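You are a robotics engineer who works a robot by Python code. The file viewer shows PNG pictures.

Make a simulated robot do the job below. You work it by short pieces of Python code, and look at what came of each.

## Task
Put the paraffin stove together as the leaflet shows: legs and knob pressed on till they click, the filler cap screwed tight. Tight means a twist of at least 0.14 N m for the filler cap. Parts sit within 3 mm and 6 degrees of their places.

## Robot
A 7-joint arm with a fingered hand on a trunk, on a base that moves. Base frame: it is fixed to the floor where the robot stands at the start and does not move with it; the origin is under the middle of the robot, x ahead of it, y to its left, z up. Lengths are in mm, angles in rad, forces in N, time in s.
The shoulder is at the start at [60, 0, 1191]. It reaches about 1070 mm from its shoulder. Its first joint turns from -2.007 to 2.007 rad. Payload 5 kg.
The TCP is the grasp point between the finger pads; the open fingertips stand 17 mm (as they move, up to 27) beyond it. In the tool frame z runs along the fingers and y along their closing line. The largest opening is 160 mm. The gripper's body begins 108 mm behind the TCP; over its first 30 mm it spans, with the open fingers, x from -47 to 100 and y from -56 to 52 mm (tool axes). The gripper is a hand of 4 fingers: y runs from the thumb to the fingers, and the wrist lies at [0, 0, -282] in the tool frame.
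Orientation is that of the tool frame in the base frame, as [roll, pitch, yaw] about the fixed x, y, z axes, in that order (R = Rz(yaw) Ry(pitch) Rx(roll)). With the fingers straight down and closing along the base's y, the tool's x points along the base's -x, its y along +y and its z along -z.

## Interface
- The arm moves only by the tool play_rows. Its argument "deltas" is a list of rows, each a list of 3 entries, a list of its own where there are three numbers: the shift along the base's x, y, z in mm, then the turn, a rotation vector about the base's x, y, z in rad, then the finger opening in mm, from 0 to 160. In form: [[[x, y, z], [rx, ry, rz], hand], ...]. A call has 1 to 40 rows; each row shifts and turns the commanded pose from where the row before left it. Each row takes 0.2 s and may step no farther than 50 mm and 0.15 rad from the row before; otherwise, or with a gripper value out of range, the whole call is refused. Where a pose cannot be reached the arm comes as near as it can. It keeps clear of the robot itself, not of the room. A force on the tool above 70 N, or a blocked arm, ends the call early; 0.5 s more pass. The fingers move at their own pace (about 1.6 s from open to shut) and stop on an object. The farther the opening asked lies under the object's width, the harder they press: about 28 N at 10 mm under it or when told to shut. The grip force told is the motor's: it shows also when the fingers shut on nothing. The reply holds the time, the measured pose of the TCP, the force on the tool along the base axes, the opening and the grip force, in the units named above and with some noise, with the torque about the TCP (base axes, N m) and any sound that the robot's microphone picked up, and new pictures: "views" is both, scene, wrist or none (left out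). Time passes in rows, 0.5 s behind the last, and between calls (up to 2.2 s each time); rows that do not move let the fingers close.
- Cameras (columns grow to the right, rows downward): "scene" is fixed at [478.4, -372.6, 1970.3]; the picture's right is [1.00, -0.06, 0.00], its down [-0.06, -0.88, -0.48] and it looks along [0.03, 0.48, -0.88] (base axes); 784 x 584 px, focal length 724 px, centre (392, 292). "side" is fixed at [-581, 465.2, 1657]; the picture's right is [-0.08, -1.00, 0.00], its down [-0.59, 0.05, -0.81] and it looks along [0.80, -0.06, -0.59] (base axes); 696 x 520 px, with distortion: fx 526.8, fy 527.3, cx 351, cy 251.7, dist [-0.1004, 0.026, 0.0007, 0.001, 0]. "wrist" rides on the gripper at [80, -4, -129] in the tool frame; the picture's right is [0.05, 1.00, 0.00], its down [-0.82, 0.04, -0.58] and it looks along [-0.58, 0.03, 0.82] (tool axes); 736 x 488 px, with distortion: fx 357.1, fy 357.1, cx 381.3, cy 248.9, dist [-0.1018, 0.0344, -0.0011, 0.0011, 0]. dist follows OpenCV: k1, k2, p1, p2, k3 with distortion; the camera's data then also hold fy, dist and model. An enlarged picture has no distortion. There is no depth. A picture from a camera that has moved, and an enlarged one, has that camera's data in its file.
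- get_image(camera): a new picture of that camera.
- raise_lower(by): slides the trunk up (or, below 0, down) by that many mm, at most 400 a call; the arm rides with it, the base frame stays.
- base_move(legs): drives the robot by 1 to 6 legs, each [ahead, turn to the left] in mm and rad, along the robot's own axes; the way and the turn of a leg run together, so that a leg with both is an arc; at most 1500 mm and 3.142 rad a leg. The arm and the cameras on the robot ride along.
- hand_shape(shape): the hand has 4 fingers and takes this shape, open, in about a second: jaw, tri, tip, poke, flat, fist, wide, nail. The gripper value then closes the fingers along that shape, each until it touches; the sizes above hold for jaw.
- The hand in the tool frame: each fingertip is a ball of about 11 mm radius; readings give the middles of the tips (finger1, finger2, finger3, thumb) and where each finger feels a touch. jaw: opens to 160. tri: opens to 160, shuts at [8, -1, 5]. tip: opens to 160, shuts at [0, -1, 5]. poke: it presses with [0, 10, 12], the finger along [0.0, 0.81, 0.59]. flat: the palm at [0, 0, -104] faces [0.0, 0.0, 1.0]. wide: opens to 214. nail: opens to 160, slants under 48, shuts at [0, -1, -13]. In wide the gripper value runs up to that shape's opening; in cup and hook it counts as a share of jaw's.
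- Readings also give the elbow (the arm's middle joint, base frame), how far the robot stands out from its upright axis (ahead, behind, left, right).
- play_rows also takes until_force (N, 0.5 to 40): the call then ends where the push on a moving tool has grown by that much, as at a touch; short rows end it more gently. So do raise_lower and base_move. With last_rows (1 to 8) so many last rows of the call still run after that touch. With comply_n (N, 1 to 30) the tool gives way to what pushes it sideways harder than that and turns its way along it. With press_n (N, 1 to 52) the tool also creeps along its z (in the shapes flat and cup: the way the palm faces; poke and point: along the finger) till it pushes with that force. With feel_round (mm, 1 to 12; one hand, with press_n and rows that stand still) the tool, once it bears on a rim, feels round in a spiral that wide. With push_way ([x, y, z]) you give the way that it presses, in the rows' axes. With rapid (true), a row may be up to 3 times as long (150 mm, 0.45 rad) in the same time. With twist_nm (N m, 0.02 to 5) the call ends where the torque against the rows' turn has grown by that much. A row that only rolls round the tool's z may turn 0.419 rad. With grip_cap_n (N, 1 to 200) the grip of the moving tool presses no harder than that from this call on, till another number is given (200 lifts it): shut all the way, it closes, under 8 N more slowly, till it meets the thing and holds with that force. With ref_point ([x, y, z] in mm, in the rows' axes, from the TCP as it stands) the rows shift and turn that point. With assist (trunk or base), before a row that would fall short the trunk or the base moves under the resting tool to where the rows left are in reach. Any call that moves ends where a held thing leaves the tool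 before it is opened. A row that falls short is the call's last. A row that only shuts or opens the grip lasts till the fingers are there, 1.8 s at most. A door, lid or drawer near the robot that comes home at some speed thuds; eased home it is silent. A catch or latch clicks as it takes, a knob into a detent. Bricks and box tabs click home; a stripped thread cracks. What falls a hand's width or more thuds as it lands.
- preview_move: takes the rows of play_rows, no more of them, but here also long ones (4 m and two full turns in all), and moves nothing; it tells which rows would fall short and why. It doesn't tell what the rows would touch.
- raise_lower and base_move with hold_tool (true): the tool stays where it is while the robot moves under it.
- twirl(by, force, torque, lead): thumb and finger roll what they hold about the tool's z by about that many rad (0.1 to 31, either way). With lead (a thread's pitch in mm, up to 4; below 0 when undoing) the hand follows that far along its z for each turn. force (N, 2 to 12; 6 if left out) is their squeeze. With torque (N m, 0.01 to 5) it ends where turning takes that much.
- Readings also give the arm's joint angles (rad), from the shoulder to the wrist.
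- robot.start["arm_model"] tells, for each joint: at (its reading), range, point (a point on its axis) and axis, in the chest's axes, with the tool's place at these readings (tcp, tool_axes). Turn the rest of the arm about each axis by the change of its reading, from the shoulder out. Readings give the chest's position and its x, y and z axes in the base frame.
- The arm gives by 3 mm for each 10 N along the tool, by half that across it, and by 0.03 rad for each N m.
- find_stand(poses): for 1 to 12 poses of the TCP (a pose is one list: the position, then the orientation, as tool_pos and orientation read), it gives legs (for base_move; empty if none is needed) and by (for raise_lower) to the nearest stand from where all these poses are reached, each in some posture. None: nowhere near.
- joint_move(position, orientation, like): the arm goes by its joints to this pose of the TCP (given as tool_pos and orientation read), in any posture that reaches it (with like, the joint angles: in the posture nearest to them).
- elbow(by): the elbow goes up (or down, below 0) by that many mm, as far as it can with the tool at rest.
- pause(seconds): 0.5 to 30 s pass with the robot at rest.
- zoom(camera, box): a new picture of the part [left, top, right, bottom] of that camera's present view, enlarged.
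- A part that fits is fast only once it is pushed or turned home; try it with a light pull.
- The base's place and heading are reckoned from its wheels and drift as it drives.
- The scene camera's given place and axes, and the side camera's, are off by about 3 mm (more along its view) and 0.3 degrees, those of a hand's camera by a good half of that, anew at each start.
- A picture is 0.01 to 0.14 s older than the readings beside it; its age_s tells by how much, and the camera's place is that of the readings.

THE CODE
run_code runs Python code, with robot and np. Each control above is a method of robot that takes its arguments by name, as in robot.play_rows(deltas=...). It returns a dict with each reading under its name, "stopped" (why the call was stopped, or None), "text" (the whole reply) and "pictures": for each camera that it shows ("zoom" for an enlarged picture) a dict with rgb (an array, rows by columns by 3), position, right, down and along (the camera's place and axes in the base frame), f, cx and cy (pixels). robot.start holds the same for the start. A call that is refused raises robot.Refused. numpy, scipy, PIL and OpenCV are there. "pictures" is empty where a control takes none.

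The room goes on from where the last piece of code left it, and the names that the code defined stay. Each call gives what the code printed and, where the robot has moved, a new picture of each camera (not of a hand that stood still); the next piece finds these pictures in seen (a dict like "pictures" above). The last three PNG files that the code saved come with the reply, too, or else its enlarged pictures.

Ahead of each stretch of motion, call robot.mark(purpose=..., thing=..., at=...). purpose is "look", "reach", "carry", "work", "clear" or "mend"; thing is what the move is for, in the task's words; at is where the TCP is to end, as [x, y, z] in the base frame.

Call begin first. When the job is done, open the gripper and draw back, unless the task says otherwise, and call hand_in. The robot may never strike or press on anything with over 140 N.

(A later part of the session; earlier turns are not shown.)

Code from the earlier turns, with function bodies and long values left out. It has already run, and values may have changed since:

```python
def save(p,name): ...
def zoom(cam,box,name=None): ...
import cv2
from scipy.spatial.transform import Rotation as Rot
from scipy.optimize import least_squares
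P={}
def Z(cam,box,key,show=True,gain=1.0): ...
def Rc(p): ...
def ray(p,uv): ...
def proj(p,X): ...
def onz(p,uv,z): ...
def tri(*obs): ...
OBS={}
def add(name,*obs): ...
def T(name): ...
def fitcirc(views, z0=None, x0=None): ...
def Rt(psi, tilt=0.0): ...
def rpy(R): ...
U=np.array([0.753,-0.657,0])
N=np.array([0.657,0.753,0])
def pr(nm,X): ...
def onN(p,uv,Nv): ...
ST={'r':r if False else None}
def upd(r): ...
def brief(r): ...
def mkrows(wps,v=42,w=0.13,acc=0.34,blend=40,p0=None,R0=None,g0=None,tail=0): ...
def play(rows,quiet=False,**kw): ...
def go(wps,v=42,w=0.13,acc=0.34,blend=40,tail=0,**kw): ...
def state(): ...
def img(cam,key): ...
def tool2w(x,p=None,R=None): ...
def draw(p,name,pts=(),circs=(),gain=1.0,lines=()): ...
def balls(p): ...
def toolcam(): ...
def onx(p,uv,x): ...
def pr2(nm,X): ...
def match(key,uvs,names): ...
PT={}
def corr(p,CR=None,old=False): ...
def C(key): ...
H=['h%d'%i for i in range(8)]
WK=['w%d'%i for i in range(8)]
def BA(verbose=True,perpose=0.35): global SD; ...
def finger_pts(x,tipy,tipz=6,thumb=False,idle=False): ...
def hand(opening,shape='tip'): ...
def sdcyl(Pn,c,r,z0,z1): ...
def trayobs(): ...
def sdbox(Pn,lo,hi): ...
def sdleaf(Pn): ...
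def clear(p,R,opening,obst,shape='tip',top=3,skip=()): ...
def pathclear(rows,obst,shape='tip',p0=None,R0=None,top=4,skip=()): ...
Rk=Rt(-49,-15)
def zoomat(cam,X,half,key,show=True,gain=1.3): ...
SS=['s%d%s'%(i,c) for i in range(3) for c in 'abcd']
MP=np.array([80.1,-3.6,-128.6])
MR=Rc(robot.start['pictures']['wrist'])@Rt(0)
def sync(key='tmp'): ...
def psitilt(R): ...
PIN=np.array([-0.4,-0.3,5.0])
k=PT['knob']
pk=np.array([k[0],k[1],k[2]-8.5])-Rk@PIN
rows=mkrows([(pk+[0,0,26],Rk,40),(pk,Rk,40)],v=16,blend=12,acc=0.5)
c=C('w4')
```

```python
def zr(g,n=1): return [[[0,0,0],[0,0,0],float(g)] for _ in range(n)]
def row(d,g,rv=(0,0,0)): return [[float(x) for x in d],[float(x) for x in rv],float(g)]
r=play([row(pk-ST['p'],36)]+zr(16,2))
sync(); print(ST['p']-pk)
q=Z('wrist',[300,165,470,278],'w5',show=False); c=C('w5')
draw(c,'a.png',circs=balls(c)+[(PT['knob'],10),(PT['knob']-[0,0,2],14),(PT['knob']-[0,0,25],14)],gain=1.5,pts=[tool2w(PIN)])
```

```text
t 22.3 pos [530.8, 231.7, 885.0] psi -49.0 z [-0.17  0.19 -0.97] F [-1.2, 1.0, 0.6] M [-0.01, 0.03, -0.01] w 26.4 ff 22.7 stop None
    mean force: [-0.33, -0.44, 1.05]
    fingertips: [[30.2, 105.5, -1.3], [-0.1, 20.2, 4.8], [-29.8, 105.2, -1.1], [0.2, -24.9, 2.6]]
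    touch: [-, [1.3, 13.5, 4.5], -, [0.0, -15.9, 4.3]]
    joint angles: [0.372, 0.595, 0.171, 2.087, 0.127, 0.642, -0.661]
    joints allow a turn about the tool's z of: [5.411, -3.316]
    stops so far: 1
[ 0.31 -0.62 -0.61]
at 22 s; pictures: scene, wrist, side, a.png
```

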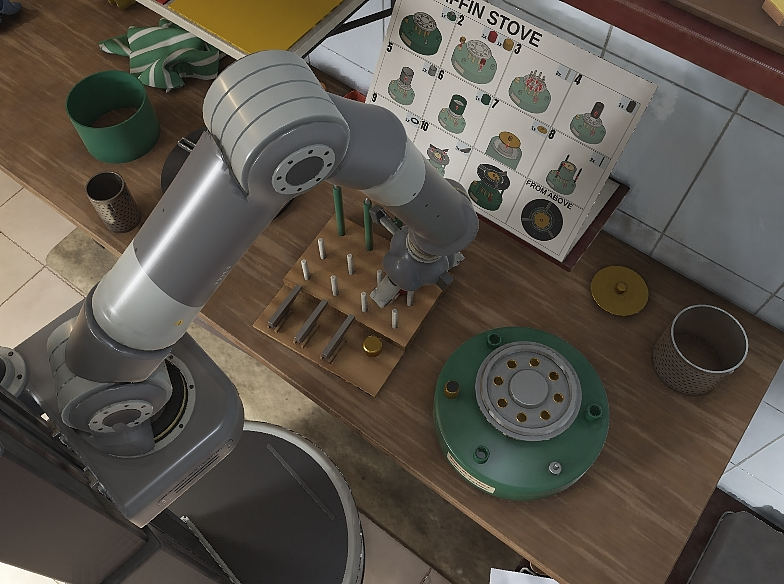

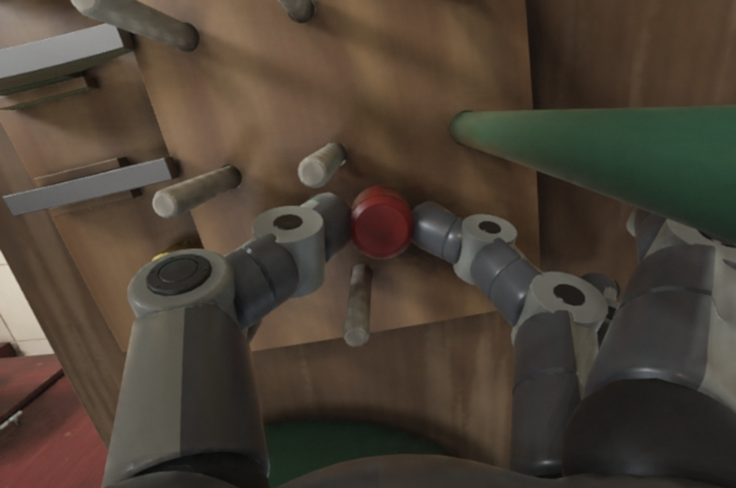

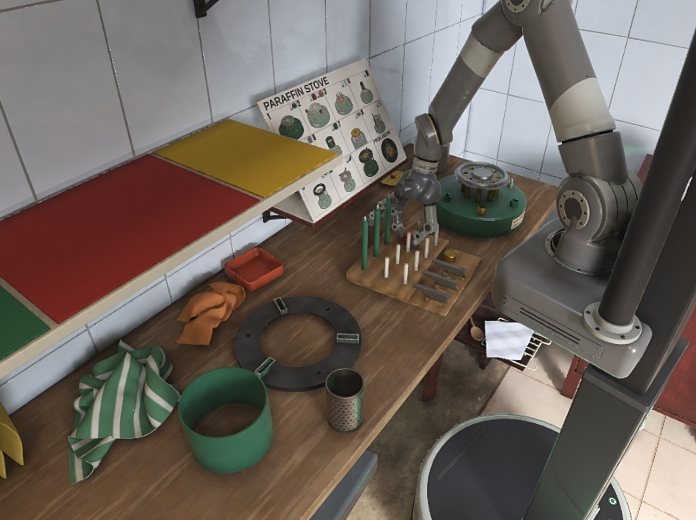

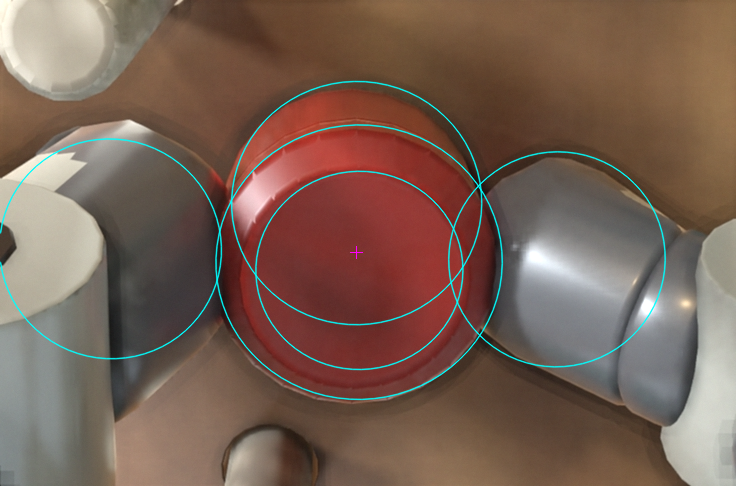

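```python
SC=np.mean([PT[h] for h in H],axis=0); print('stove centre',SC)
def stoveobs():
    o={'tank':(SC,137,840,904),'plate':(SC,79.5,957,966),'ridge':(SC,71,957,971),'boss':(SC,31,957,974),'neck':(PT['neck'],11,900,926),'spindle':(PT['spindle'],9,900,931)}
    for s in ('sockA','sockB','sockC'):
        if s in PT: o[s]=(PT[s],12,900,922)
    return o
a=np.arctan2(*(PT['sockA']-SC)[[1,0]]); PT['sockC']=SC+np.array([108*np.cos(a+2*np.pi/3),108*np.sin(a+2*np.pi/3),0]); PT['sockC'][2]=921.7
print(PT['sockC'],np.linalg.norm((PT['sockA']-SC)[:2]),np.linalg.norm((PT['sockB']-SC)[:2]),np.linalg.norm((PT['spindle']-SC)[:2]),np.linalg.norm((PT['neck']-SC)[:2]))
KT=ST['R'].T@(PT['knob']-ST['p']); KA=ST['R'].T@np.array([0,0,1.]); print('knob top in tool',KT,KA)
Rs=Rt(-73,-15); sp=PT['spindle']
ph=np.array([sp[0],sp[1],1035])-Rs@KT
p0=ST['p'].copy()
rows=mkrows([(p0+[0,0,32],Rk),(p0-N*16+U*6+[0,0,70],Rk),(p0-N*30+U*30+[0,0,145],Rk),(ph,Rs)],blend=45)
ob=trayobs();ob.update(stoveobs()); print(len(rows),pathclear(rows,ob))
robot.mark(purpose='carry',thing='knob',at=[float(sp[0]),float(sp[1]),940.])
r=play(rows); sync(); print(ST['p']-ph)
zoomat('wrist',sp,110,'w6a'); Z('wrist',[200,0,560,238],'w6b',gain=1.3)
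q=zoomat('side',tool2w(KT)-[0,0,50],60,'d6',gain=1.3)
```

```text
stove centre [701.33  -1.81 963.4 ]
[806.31 -27.19 921.7 ] 107.37279800226564 108.80559995951009 109.44199951234327 110.72494475605293
knob top in tool [ 2.59 -0.15 -3.63] [ 0.26 -0.01 -0.97]
15 [(11.1, 0, 'th', 'w2'), (13.2, 2, 'f1', 'ledge'), (14.2, 0, 'th', 'w7'), (14.9, 0, 'cam', 'leg2')]
t 25.9 pos [735.4, -110.2, 1033.5] psi -72.8 z [-0.08  0.25 -0.96] F [-0.6, 0.3, 0.3] M [-0.04, -0.02, 0.01] w 25.7 ff 12.5 stop None
    fingertips: [[29.4, 94.4, 5.0], [-0.1, 20.2, 4.8], [-29.7, 94.2, 4.8], [0.4, -24.8, 4.1]]
    touch: [-, [1.1, 13.8, 5.1], -, [0.4, -14.8, 4.2]]
    joint angles: [0.88, 0.611, -0.096, 1.538, -0.086, 1.37, -1.093]
    joints allow a turn about the tool's z of: [5.585, -2.443]
    stops so far: 1
[0.98 0.53 1.72]
at 26 s; pictures: scene, wrist, side, w6a.png, w6b.png, d6.png
```

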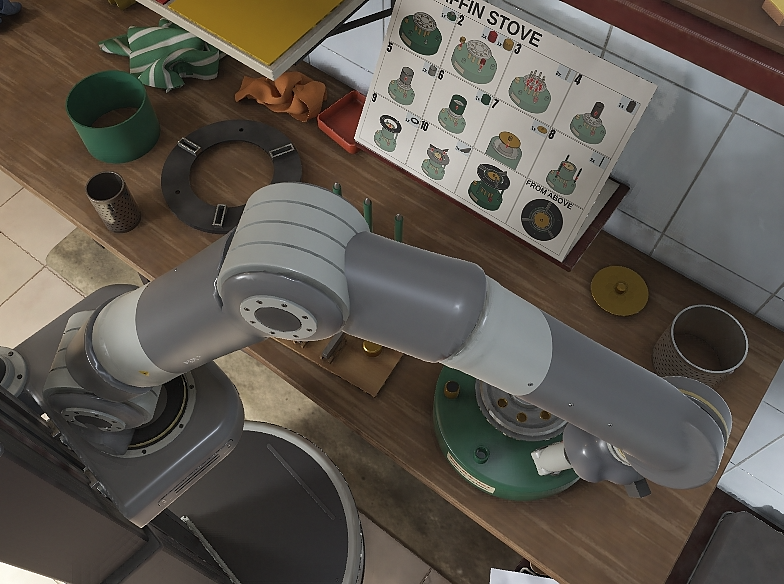

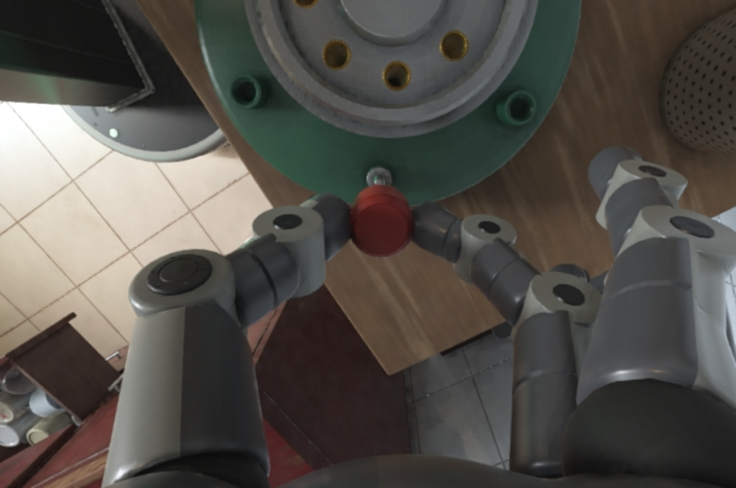

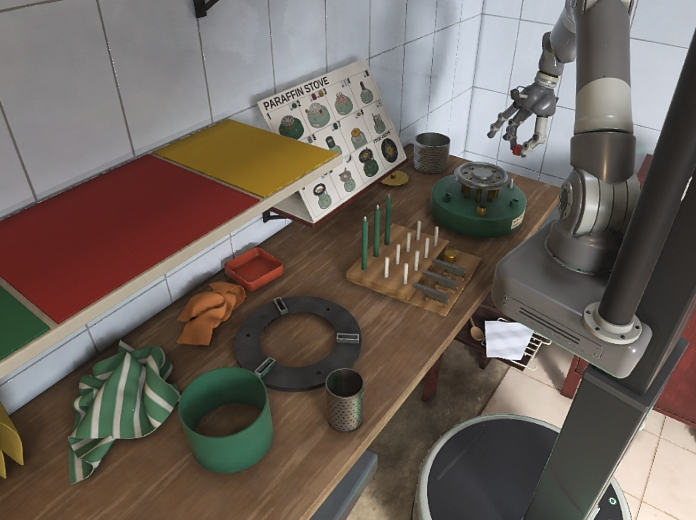

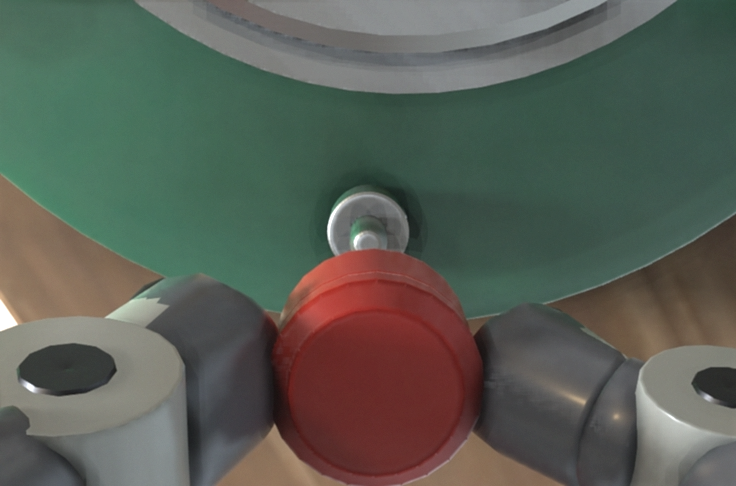

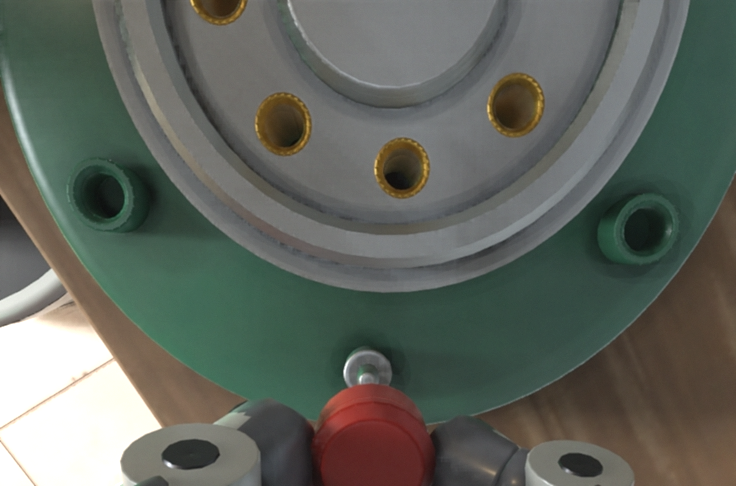

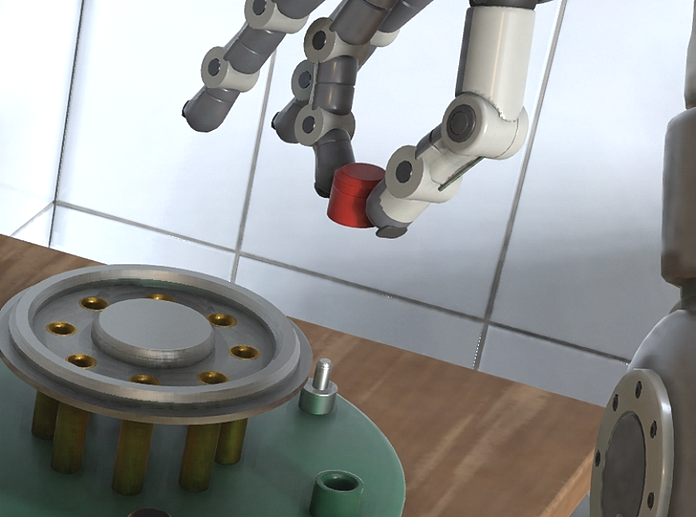

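```python
match('w6a',[(368,241)],['spindle'])
match('w6b',[(283,124),(402,168),(515,104)],H); match('w6b',[(102,195),(648,229)],['sockA','sockC'])
add('collar',('w6a',(368,230)),('sB',(660,461)),('dA',(513,202)))
add('sockC',('d6',(0,0))); OBS['sockC'].pop()
Z('scene',[540,370,670,467],'tmp',show=False)
add('sockC',('sA',(762,398)))
match('d6',[(326,361)],['spindle']); match('d6',[(339,482)],['sockA']); match('d6',[(61,328),(93,302),(244,351),(222,319)],H)
BA(perpose=0.3)
for n in ['collar','neck','spindle','boss','sockA','sockB','sockC']+H: print(n,PT[n],SD[n])
q=Z('wrist',[320,175,445,258],'w7',show=False); c=C('w7'); kt=tool2w(KT); ka=ST['R']@KA
draw(c,'a.png',circs=[(kt,11,ka),(kt-2*ka,14,ka),(kt-24*ka,14,ka),(PT['collar'],9),(PT['spindle'],3)],gain=1.5)
q=zoomat('side',kt-[0,0,15],25,'d7',show=False); c=C('d7')
draw(c,'b.png',circs=[(kt,11,ka),(kt-2*ka,14,ka),(kt-24*ka,14,ka)],gain=1.5)
```

```text
w6a spindle (368, 241) [0.7 6.6]
w6b h2 (283, 124) [3.1 6.6]
w6b h3 (402, 168) [1.  6.8]
w6b h4 (515, 104) [1.2 7.8]
w6b sockA (102, 195) [3.1 3. ]
w6b sockC (648, 229) [-3.4  6.8]
d6 spindle (326, 361) [-1.3 -0.4]
d6 sockA (339, 482) [-1.4 -0.5]
d6 h6 (61, 328) [0.  0.4]
d6 h5 (93, 302) [0.8 1.7]
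d6 h2 (244, 351) [-0.4  0.8]
d6 h3 (222, 319) [-0.6  0.7]
scene [-2.96  0.25  1.03  0.61  0.36 -0.35] sd [2.12 1.92 1.66 1.59 1.8  1.19]
side [-2.92 -0.76  3.98  4.48 -0.71  1.76] sd [1.84 2.07 1.88 1.36 1.4  1.24]
wrist [-0.75 -0.18 -0.34 -1.31 -0.83 -0.27] sd [0.49 0.84 1.43 1.54 1.36 1.13]
drift [ 0.32  0.22 -3.65]
rms {'d6': 0.7, 'dA': 0.7, 'dC': 0.4, 'dE': 0.5, 'dF': 0.3, 'dG': 0.4, 'sA': 0.8, 'sB': 1.2, 'sC': 0.8, 'sD': 0.5, 'sE': 0.4, 'sF': 0.3, 'sG': 0.3, 'w0z': 1.5, 'w1z': 0.6, 'w2a': 0.7, 'w2b': 0.7, 'w3a': 0.3, 'w3b': 0.4, 'w3c': 0.2, 'w6a': 0.4, 'w6b': 0.5}
collar [ 732.17 -105.95  916.01] [0.52 0.5  1.85]
neck [593.65  24.77 926.64] [0.49 0.49 1.76]
spindle [ 732.17 -105.8   931.98] [0.5  0.49 1.79]
boss [700.79  -1.24 974.23] [0.5  0.48 1.75]
sockA [627.04 -79.05 922.83] [0.47 0.48 1.74]
sockB [668.46 102.43 922.91] [0.55 0.51 1.75]
sockC [806.2  -25.31 922.88] [0.58 0.55 1.75]
h0 [658.75  15.06 965.09] [0.43 0.46 1.72]
Traceback (most recent call last):
  File "code34", line 10, in <module>
    for n in ['collar','neck','spindle','boss','sockA','sockB','sockC']+H: print(n,PT[n],SD[n])
                                                                                         ~~^^^
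KeyError: 'h1'
at 26 s; pictures: 102_zoom.png
```

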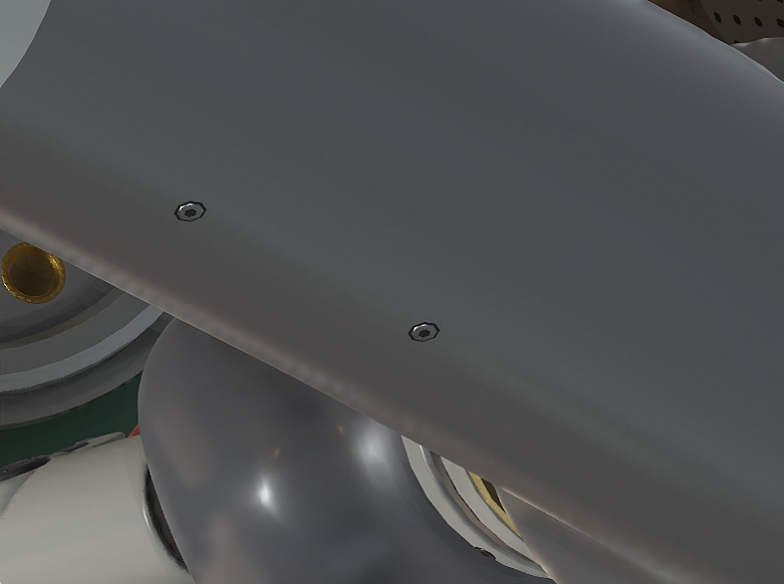

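```python
def fit_oct():
    global SC
    idx=[i for i in range(8) if i!=1]; X=np.array([PT['h%d'%i] for i in idx])
    f=lambda v:np.concatenate([v[0]+v[2]*np.cos(v[3]+np.array(idx)*np.pi/4)-X[:,0],v[1]+v[2]*np.sin(v[3]+np.array(idx)*np.pi/4)-X[:,1]])
    s=least_squares(f,[701,-1,45,2.77]); v=s.x; SC=np.array([v[0],v[1],X[:,2].mean()])
    for i in range(8): PT['H%d'%i]=SC+[v[2]*np.cos(v[3]+i*np.pi/4),v[2]*np.sin(v[3]+i*np.pi/4),0]
    PT['h1']=PT['H1']; print('oct',SC,v[2],np.degrees(v[3]),np.abs(s.fun).max())
fit_oct()
for s in ['sockA','sockB','sockC','spindle','neck']: d=PT[s]-SC; print(s,np.hypot(*d[:2]),np.degrees(np.arctan2(d[1],d[0])))
q=Z('wrist',[320,175,445,258],'w7',show=False); c=C('w7'); kt=tool2w(KT); ka=ST['R']@KA
draw(c,'a.png',circs=[(kt,11,ka),(kt-2*ka,14,ka),(kt-24*ka,14,ka),(PT['collar'],9),(PT['spindle'],3)],gain=1.5)
q=zoomat('side',kt-[0,0,15],25,'d7',show=False); c=C('d7')
draw(c,'b.png',circs=[(kt,11,ka),(kt-2*ka,14,ka),(kt-24*ka,14,ka)],gain=1.5)
```

```text
oct [700.85  -0.86 965.1 ] 44.939694965611615 159.19756534807715 0.12324257505615321
sockA 107.52480921332923 -133.34684512171617
sockB 108.24574011494417 107.40959759218136
sockC 108.1548546590032 -13.065967802459923
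spindle 109.51890292001151 -73.38041486620938
neck 110.21577033096598 166.55529753290585
at 26 s; pictures: a.png, b.png
```

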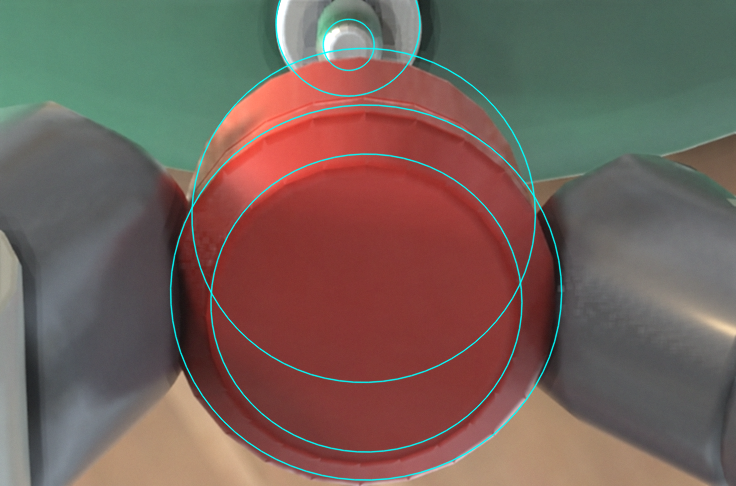

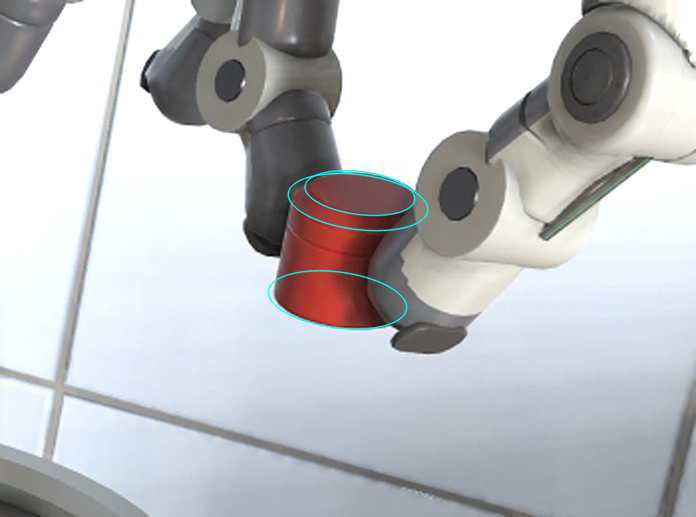

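```python
KT=KT+np.array([-0.45,-0.2,-0.3]); KB=KT-24*KA
def upright(R,axis_tool):
    a=R@axis_tool; a=a/np.linalg.norm(a); rv=np.cross(a,[0,0,1.]); return Rot.from_rotvec(rv).as_matrix()@R
Rs=upright(ST['R'],KA); sp=PT['spindle']
tg=np.array([sp[0],sp[1],938])-Rs@KB
r=go([(tg,Rs)],v=25,acc=0.5)
sync(); e=tool2w(KB)-[sp[0],sp[1],938]; print('err',e,psitilt(ST['R']))
q=zoomat('side',sp,30,'d7',show=False); c=C('d7'); kt=tool2w(KT); ka=ST['R']@KA
draw(c,'b.png',circs=[(kt,11,ka),(kt-24*ka,14,ka),(sp,3)],gain=1.5)
```

```text
t 27.2 pos [733.0, -107.8, 955.5] psi -72.8 z [-0.07  0.24 -0.97] F [-0.4, 0.4, -0.5] M [0.0, 0.02, 0.02] w 25.5 ff 17.1 stop None
    fingertips: [[30.1, 95.0, 3.9], [-0.1, 20.2, 4.8], [-29.5, 95.4, 4.2], [-0.3, -24.3, 2.9]]
    touch: [-, [1.1, 13.1, 4.5], -, [0.1, -15.0, 3.6]]
    joint angles: [0.881, 0.707, -0.086, 1.592, -0.002, 1.18, -1.068]
    joints allow a turn about the tool's z of: [5.585, -2.618]
    stops so far: 1
err [-0.07 -1.87 -1.42] (np.float64(-72.75961865042126), np.float64(-14.505465589308159), np.float64(0.009994552327635674))
at 27 s; pictures: scene, wrist, side, b.png
```

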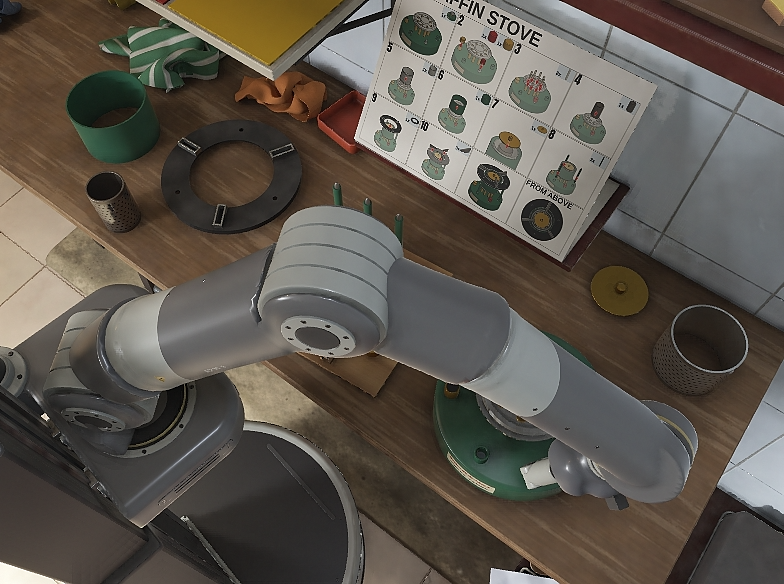

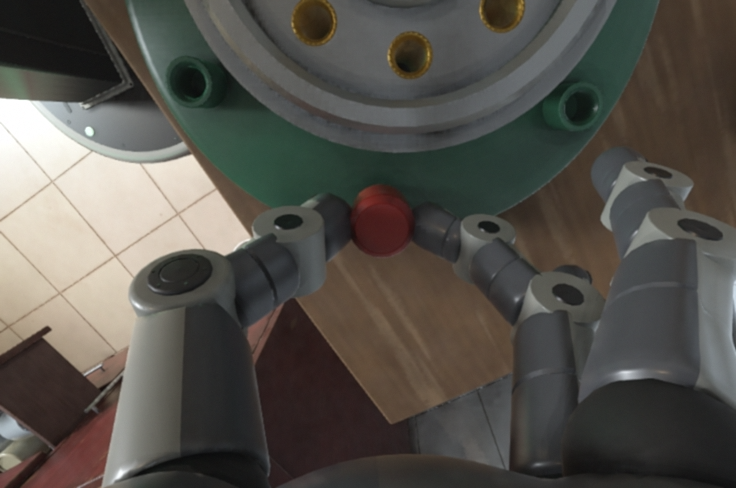

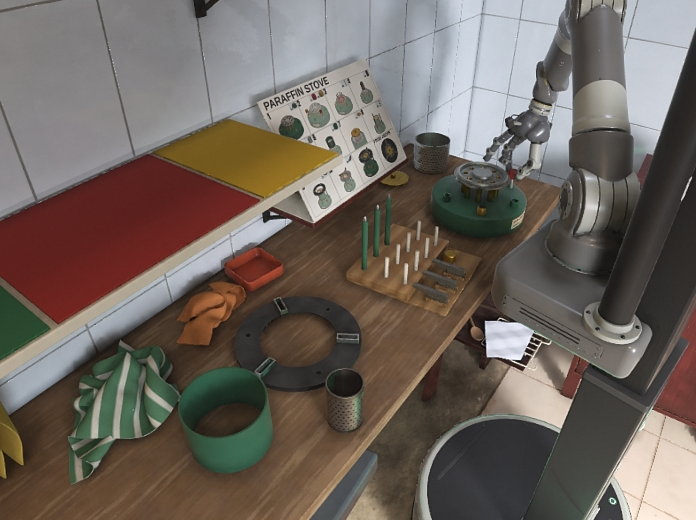

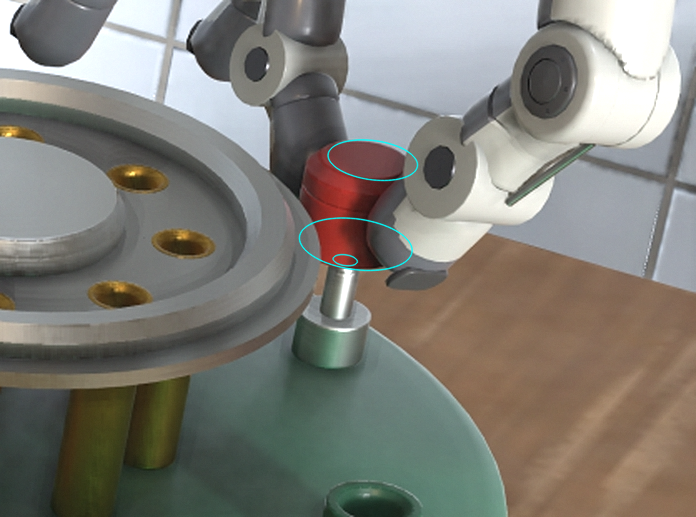

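```python
def brass_center(p,X,rad=7.2):
    c=corr(p); uv=proj(c,X); a=np.linspace(0,2*np.pi,60)
    ring=proj(c,X+1.6*rad*np.stack([np.cos(a),np.sin(a),0*a],1))
    im=np.asarray(p['rgb']).astype(np.float32); Hh,Wd=im.shape[:2]
    full=proj(c,X+1.15*rad*np.stack([np.cos(a),np.sin(a),0*a],1))
    if full.min()<0 or full[:,0].max()>Wd or full[:,1].max()>Hh: return None
    m=np.zeros((Hh,Wd),np.uint8); cv2.fillPoly(m,[ring.astype(np.int32)],1)
    s=(im[...,0]-im[...,2])/(im.sum(2)+30)
    b=((s>0.12)&(m>0)).astype(np.uint8); b=cv2.morphologyEx(b,cv2.MORPH_OPEN,np.ones((2,2),np.uint8))
    pts=cv2.findNonZero(b)
    if pts is None or len(pts)<30: return None
    h=cv2.convexHull(pts); M=cv2.moments(h); ex=cv2.contourArea(proj(c,X+rad*np.stack([np.cos(a),np.sin(a),0*a],1)).astype(np.float32))
    return np.array([M['m10']/M['m00'],M['m01']/M['m00']]),M['m00']/ex
def holecheck(key,names=None):
    p=P[key]; out=[]
    for i in range(8):
        nm='H%d'%i
        if names and nm not in names: continue
        b=brass_center(p,PT[nm])
        if b is not None: 
            e=onz(corr(p),b[0],PT[nm][2])-PT[nm]; out.append((nm,np.round(e[:2],2),round(b[1],2)))
    return out
print(ST['p'],ST['r']['tool_pos'])
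Z('wrist',[150,0,630,300],'w8',show=False); print(holecheck('w8')); print(holecheck('w6b')); print(holecheck('w2a')); print(holecheck('sA'))
c=C('w8'); draw(c,'a.png',circs=[(PT['H%d'%i],7.2) for i in range(8)]+[(PT['sockA'],11),(PT['sockC'],11),(kt,11,ka)],gain=1.4)
```

```text
[ 732.6  -108.52  956.24] [733.0, -107.8, 955.5]
[('H3', array([ 0.  , -1.96]), 1.11)]
[('H2', array([ 0.1 , -0.05]), 1.13), ('H3', array([ 0.22, -0.04]), 1.12), ('H4', array([0.32, 0.01]), 1.13)]
[('H0', array([0.04, 0.29]), 1.1), ('H3', array([0.1 , 0.19]), 1.11), ('H4', array([0.1 , 0.25]), 1.1), ('H5', array([0.12, 0.31]), 1.1), ('H6', array([0.05, 0.33]), 1.09), ('H7', array([0.02, 0.33]), 1.1)]
[('H0', array([ 0.09, -0.47]), 1.14), ('H1', array([ 0.08, -0.51]), 1.15), ('H2', array([ 0.15, -0.49]), 1.15), ('H3', array([ 0.2 , -0.48]), 1.14), ('H4', array([ 0.26, -0.46]), 1.15), ('H5', array([ 0.28, -0.42]), 1.14), ('H6', array([ 0.2 , -0.46]), 1.15), ('H7', array([ 0.14, -0.46]), 1.15)]
at 27 s; pictures: a.png
```

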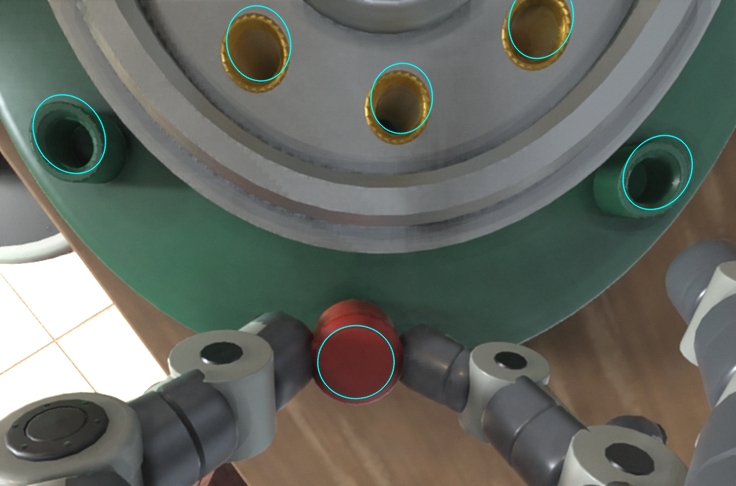

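```python
robot.mark(purpose='work',thing='knob',at=[733,-107.,934.])
z0=ST['r']['tool_pos'][2]
r=play([row([0,0.2,-2],14)]+[row([0,0,-3],14) for _ in range(8)],until_force=6)
print('went',r['tool_pos'][2]-z0)
sync(); q=zoomat('side',sp,30,'d7',gain=1.5)
```

```text
t 29.6 pos [733.7, -110.0, 935.0] psi -72.9 z [-0.07  0.24 -0.97] F [-0.4, -1.2, 0.7] M [-0.01, 0.03, -0.04] w 24.4 ff 26.5 stop stopped in row 9: the force on the tool changed by as much as was asked; the commanded pose now lies on the row's line, as far along as the tool got
    fingertips: [[30.1, 95.0, 3.9], [-0.1, 20.2, 4.8], [-29.5, 95.4, 4.2], [0.0, -24.0, 3.9]]
    touch: [-, [0.9, 12.5, 5.1], -, [0.9, -14.2, 4.6]]
    joint angles: [0.887, 0.738, -0.08, 1.595, 0.019, 1.138, -1.066]
    joints allow a turn about the tool's z of: [5.585, -2.618]
    heard: snap
    stops so far: 1
    stopped in row 9: the force on the tool changed by as much as was asked; the commanded pose now lies on the row's line, as far along as the tool got
went -20.5
at 30 s; pictures: scene, wrist, side, d7.png
```

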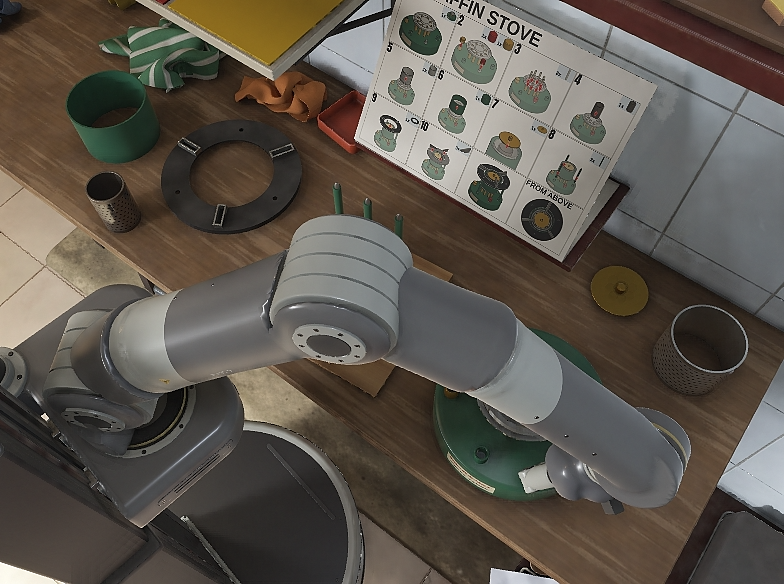

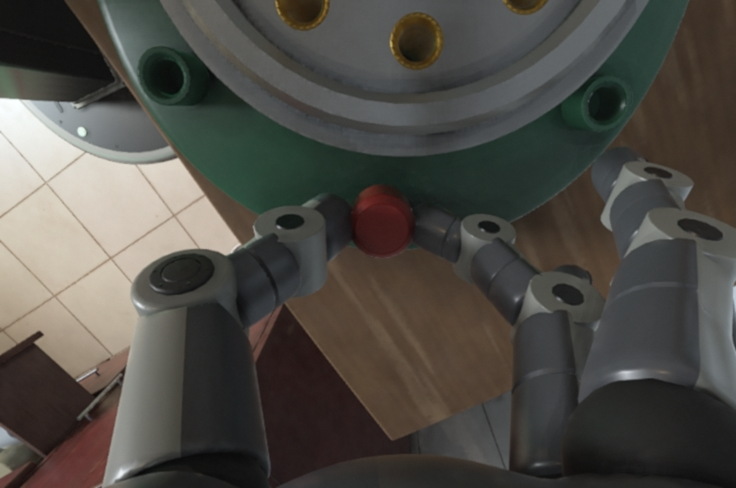

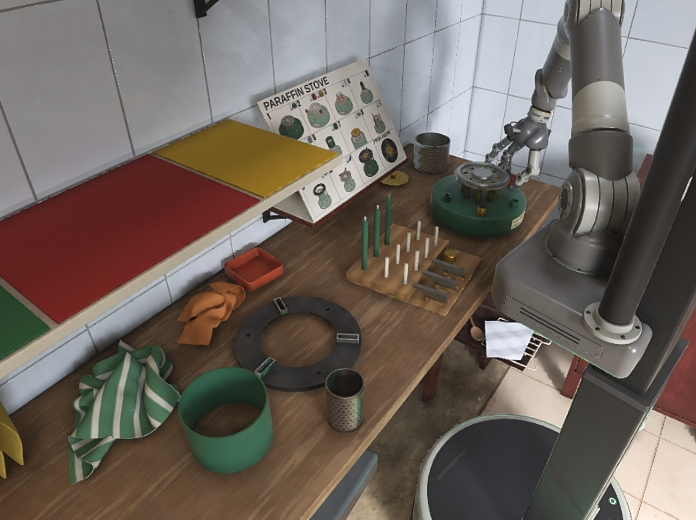

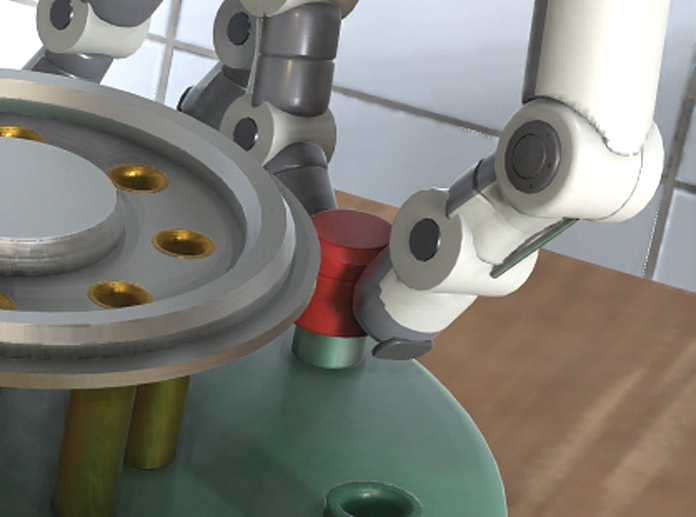

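```python
z0=ST['r']['tool_pos'][2]
r=play([row([0,0,0.5],14) for _ in range(6)],until_force=2.5)
print('went',r['tool_pos'][2]-z0)
q=zoomat('side',sp,30,'d8',gain=1.5)
```

```text
t 30.7 pos [733.7, -109.9, 935.0] psi -72.9 z [-0.07  0.24 -0.97] F [-0.2, -3.3, -0.5] M [0.03, -0.03, -0.02] w 24.7 ff 27.5 stop stopped in row 3: the force on the tool changed by as much as was asked; the commanded pose now lies on the row's line, as far along as the tool got
    fingertips: [[29.9, 93.9, 4.5], [-0.1, 20.2, 4.8], [-30.0, 93.9, 5.0], [-0.2, -24.4, 3.4]]
    touch: [-, [0.8, 12.7, 4.6], -, [0.1, -14.8, 4.2]]
    joint angles: [0.885, 0.737, -0.08, 1.597, 0.021, 1.134, -1.065]
    joints allow a turn about the tool's z of: [5.585, -2.618]
    stops so far: 1
    stopped in row 3: the force on the tool changed by as much as was asked; the commanded pose now lies on the row's line, as far along as the tool got
went 0.0
at 31 s; pictures: scene, wrist, side, d8.png
```

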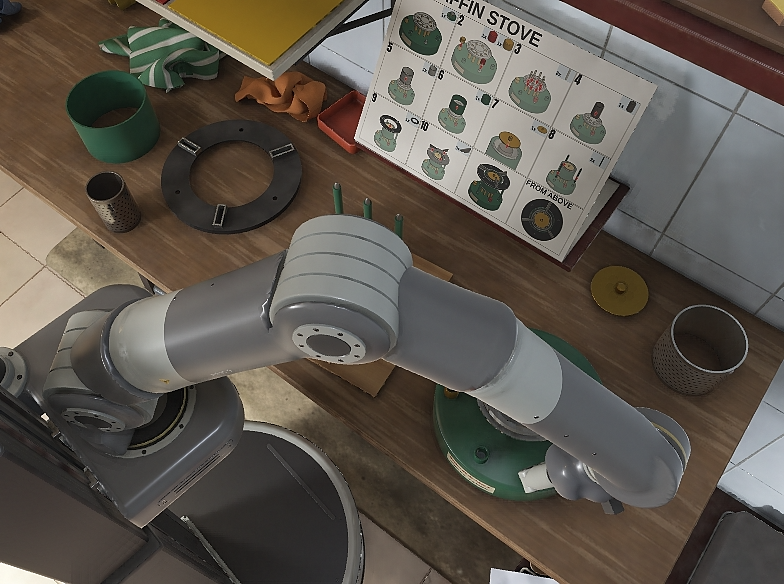

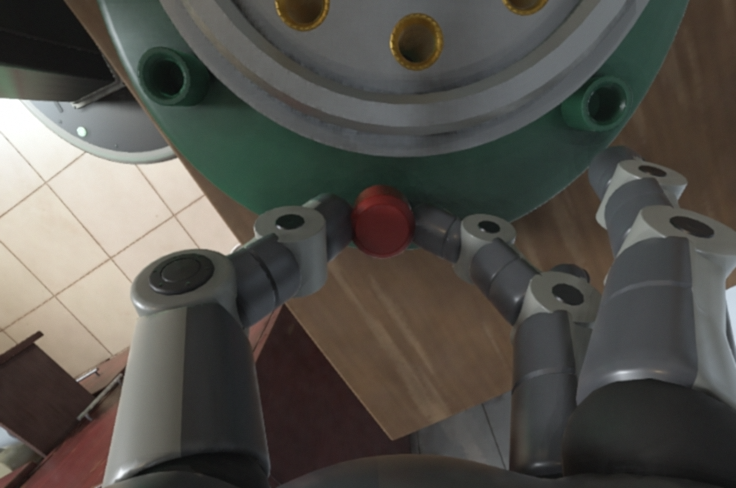

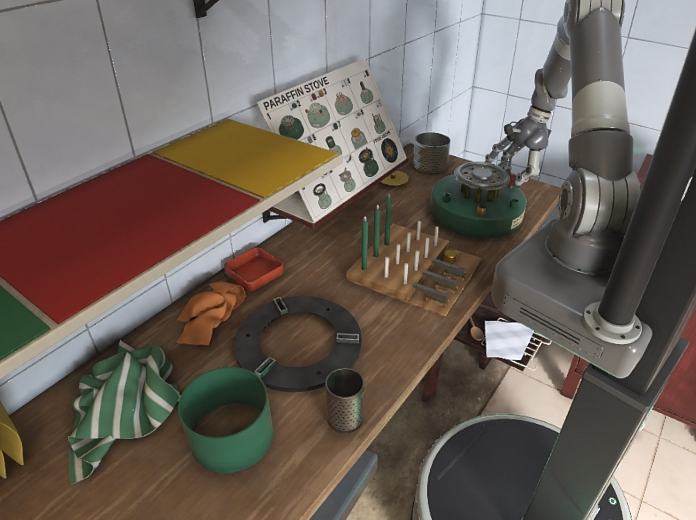

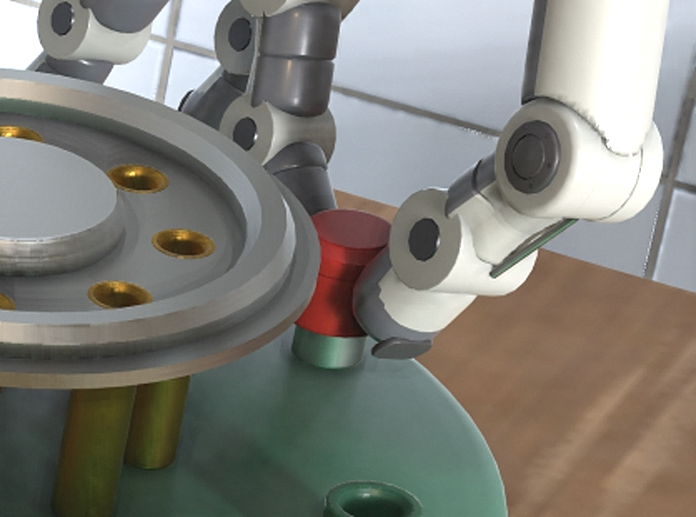

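```python
u=(PT['w3']-PT['w0']); u[2]=0; u/=np.linalg.norm(u); n=np.array([-u[1],u[0],0]); print(u,np.degrees(np.arctan2(u[1],u[0])))
add('stepL',('sD',(28,249)),('dE',(165,364))); add('stepR',('sD',(0,0))); OBS.pop('stepR')
add('baseFL',('sE',(0,258)),('dE',(394,489)))
cap=PT['cap']
def un(X): d=X-cap; return np.array([d@u,d@n,X[2]])
for nm in ['stepL','baseFL']: PT[nm]=tri(*[(C(k_),uv) for k_,uv in OBS[nm]])[0]; print(nm,un(PT[nm]))
for uv in [(580,229),(784,342)]: print('step',un(onz(C('sE'),uv,PT['trayA'][2])))
for nm in ['trayA','trayB','s2a','s2b','s2c','s1a','s1c','w7','w6','neck']: print(nm,un(PT[nm]))
print('stove',un(SC)); print('cap',cap)
zb=PT['baseFL'][2]
draw(C('sE'),'a.png',circs=[(cap,14),(cap-[0,0,2.5],16),([cap[0],cap[1],zb],16)],gain=1.4)
draw(C('dE'),'b.png',circs=[(cap,14),(cap-[0,0,2.5],16),([cap[0],cap[1],zb],16)],gain=1.4)
draw(C('dA'),'c.png',circs=[(PT['neck'],8),(PT['neck']-[0,0,2.5],11),(PT['neck']-[0,0,22],11),([SC[0],SC[1],904],133),([SC[0],SC[1],842],137),([SC[0],SC[1],963],79)],gain=1.2)
```

```text
[ 0.82 -0.57  0.  ] -35.08812191404545
stepL [-200.06   23.63  864.67]
baseFL [-197.4   -70.46  842.69]
step [-42.25  23.2  865.41]
step [ 30.64  23.31 865.41]
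trayA [-199.35  187.01  865.41]
trayB [ 50.04 187.34 865.4 ]
s2a [-60.19  25.06 873.19]
s2b [-50.58  24.91 873.2 ]
s2c [-60.51 -60.54 873.13]
s1a [-115.04   24.97  873.19]
s1c [-115.37  -60.64  873.12]
w7 [ 14.51  48.03 921.18]
w6 [-45.45  48.05 921.2 ]
neck [158.52 -20.72 926.64]
stove [260.96  19.93 965.1 ]
cap [475.86 132.85 864.85]
at 31 s; pictures: a.png, b.png, c.png
```

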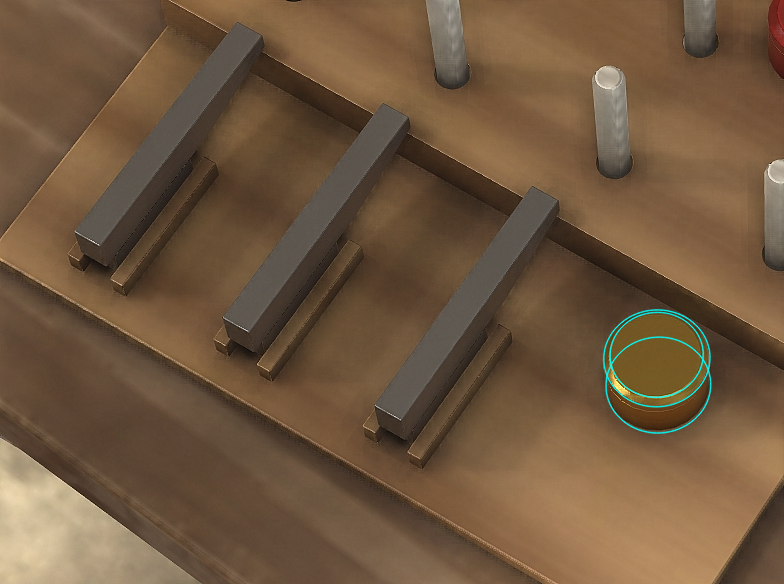

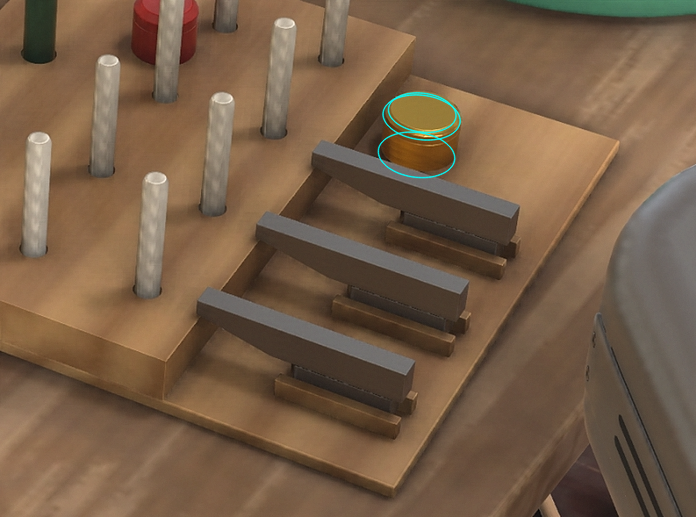

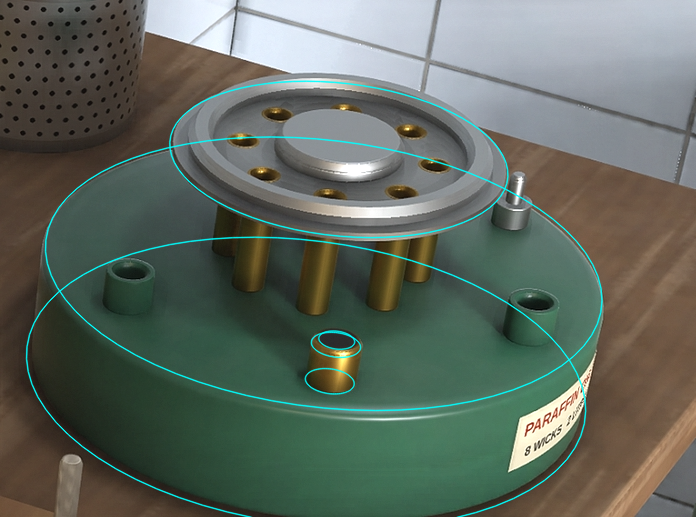

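```python
def boxun(lo,hi,org=None):
    org=cap.copy() if org is None else org
    def f(X):
        d=X-org; Q=np.stack([d@u,d@n,X[:,2]],1); e=np.maximum(np.array(lo)-Q,Q-np.array(hi))
        return np.linalg.norm(np.maximum(e,0),axis=1)+np.minimum(e.max(1),0)
    return f
FIX={'upper':boxun([-200,23.3,840],[50,187,865.4]),'lower':boxun([-200,-72,835],[50,30,846.5])}
SUP={'s%d'%i:boxun([-60.3-54.9*(2-i),-60.6,846],[-50.5-54.9*(2-i),25,873.2]) for i in range(3)}
def allobs():
    o=trayobs();o.update(stoveobs());o['tank']=(SC,135,840,905);o.update(FIX);o.update(SUP);return o
ob=allobs(); del ob['lower']
best=[]
for psi in np.arange(-200,-110,4.):
    for tilt in (-35,-25,-15,0,15,25,35):
        for dy in (-1,1,3):
            R=Rt(psi,tilt); p=np.array([cap[0],cap[1],860.5])-R@(PIN-[0,dy,0])
            c=clear(p,R,39,ob,top=3); best.append((c[0][0],psi,tilt,dy,c))
best.sort(key=lambda b:-b[0])
for b in best[:8]: print(b)
print([b for b in best if b[2]==0][:2])
zoomat('side',cap+[10,60,0],45,'d9',gain=1.4)
```

```text
(0.3, np.float64(-148.0), -25, 3, [(0.3, 'f1', 'tank'), (1.0, 'th', 'upper'), (1.1, 'th', 's2')])
(-0.3, np.float64(-148.0), -25, 1, [(-0.3, 'th', 's2'), (0.2, 'th', 'upper'), (1.8, 'f1', 'tank')])
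(-0.8, np.float64(-148.0), -15, -1, [(-0.8, 'th', 'upper'), (-0.1, 'th', 's2'), (0.1, 'f1', 'tank')])
(-0.9, np.float64(-152.0), -35, 3, [(-0.9, 'th', 's2'), (-0.7, 'th', 'upper'), (7.3, 'f3', 'table')])
(-0.9, np.float64(-152.0), -25, 3, [(-0.9, 'th', 'upper'), (1.5, 'th', 's2'), (5.7, 'f1', 'tank')])
(-1.2, np.float64(-152.0), -15, 3, [(-1.2, 'th', 'upper'), (2.1, 'f1', 'tank'), (3.7, 'th', 's2')])
(-1.2, np.float64(-148.0), -35, 3, [(-1.2, 'th', 's2'), (1.2, 'th', 'upper'), (4.0, 'f1', 'tank')])
(-1.3, np.float64(-144.0), -35, 3, [(-1.3, 'th', 's2'), (-1.0, 'f1', 'tank'), (3.1, 'th', 'upper')])
[(-2.6, np.float64(-152.0), 0, 3, [(-2.6, 'th', 'upper'), (-2.1, 'f1', 'tank'), (2.7, 'th', 'w6')]), (-3.5, np.float64(-152.0), 0, 1, [(-3.5, 'th', 'upper'), (-0.7, 'f1', 'tank'), (2.6, 'th', 'w6')])]
at 31 s; pictures: d9.png
```

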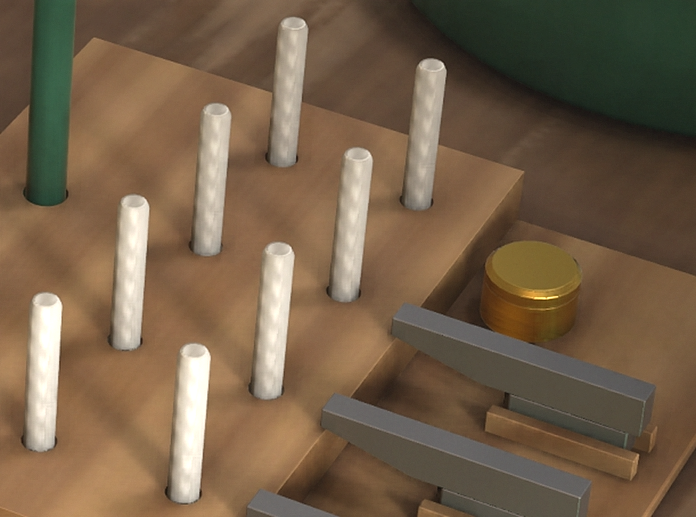

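```python
_fp=finger_pts
def finger_pts(x,tipy,tipz=6,thumb=False,idle=False):
    o=_fp(x,tipy,tipz,thumb,idle)
    if thumb: o=[(a,b,c,max(d,13)) for a,b,c,d in o]
    if idle and IDLEIN:
        o=_fp(x,94.5,5,False,False)
    return o
IDLEIN=False
ob=allobs(); del ob['lower']
best=[]
for psi in np.arange(-160,-140,2.):
    for tilt in (-25,-20,-15,-10,0):
        for dx in (2,3,4,5,6):
          for dy in (0.5,1.5):
            R=Rt(psi,tilt); xh=Rt(psi)[:,0]
            p=np.array([cap[0],cap[1],860.3])-R@(PIN-[0,dy,0])-dx*xh
            c=clear(p,R,38,ob,top=4); best.append((c[0][0],float(psi),tilt,dx,dy,c))
best.sort(key=lambda b:-b[0])
for dx in (2,3,4,5,6): print([b for b in best if b[3]==dx][0])
for t in (0,-10,-15,-20): print([b for b in best if b[2]==t][0])
```

```text
(0.3, -148.0, -20, 2, 1.5, [(0.3, 'th', 's2'), (0.4, 'th', 'upper'), (1.1, 'f1', 'tank'), (8.4, 'th', 'table')])
(0.2, -150.0, -20, 3, 1.5, [(0.2, 'th', 's2'), (0.3, 'th', 'upper'), (4.3, 'f1', 'tank'), (8.4, 'th', 'table')])
(0.9, -150.0, -10, 4, 1.5, [(0.9, 'th', 'upper'), (1.4, 'th', 's2'), (1.9, 'f1', 'tank'), (8.4, 'f2', 'table')])
(1.1, -150.0, -10, 5, 1.5, [(1.1, 'th', 's2'), (1.8, 'th', 'upper'), (2.6, 'f1', 'tank'), (8.4, 'f2', 'table')])
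(1.3, -150.0, 0, 6, 0.5, [(1.3, 'th', 's2'), (1.3, 'th', 'upper'), (1.5, 'f1', 'tank'), (8.3, 'f2', 'table')])
(1.3, -150.0, 0, 6, 0.5, [(1.3, 'th', 's2'), (1.3, 'th', 'upper'), (1.5, 'f1', 'tank'), (8.3, 'f2', 'table')])
(1.1, -150.0, -10, 5, 1.5, [(1.1, 'th', 's2'), (1.8, 'th', 'upper'), (2.6, 'f1', 'tank'), (8.4, 'f2', 'table')])
(0.6, -150.0, -15, 4, 1.5, [(0.6, 'th', 's2'), (1.1, 'th', 'upper'), (3.4, 'f1', 'tank'), (8.4, 'f2', 'table')])
(0.3, -148.0, -20, 2, 1.5, [(0.3, 'th', 's2'), (0.4, 'th', 'upper'), (1.1, 'f1', 'tank'), (8.4, 'th', 'table')])
at 31 s; pictures: none, as the robot has not moved
```

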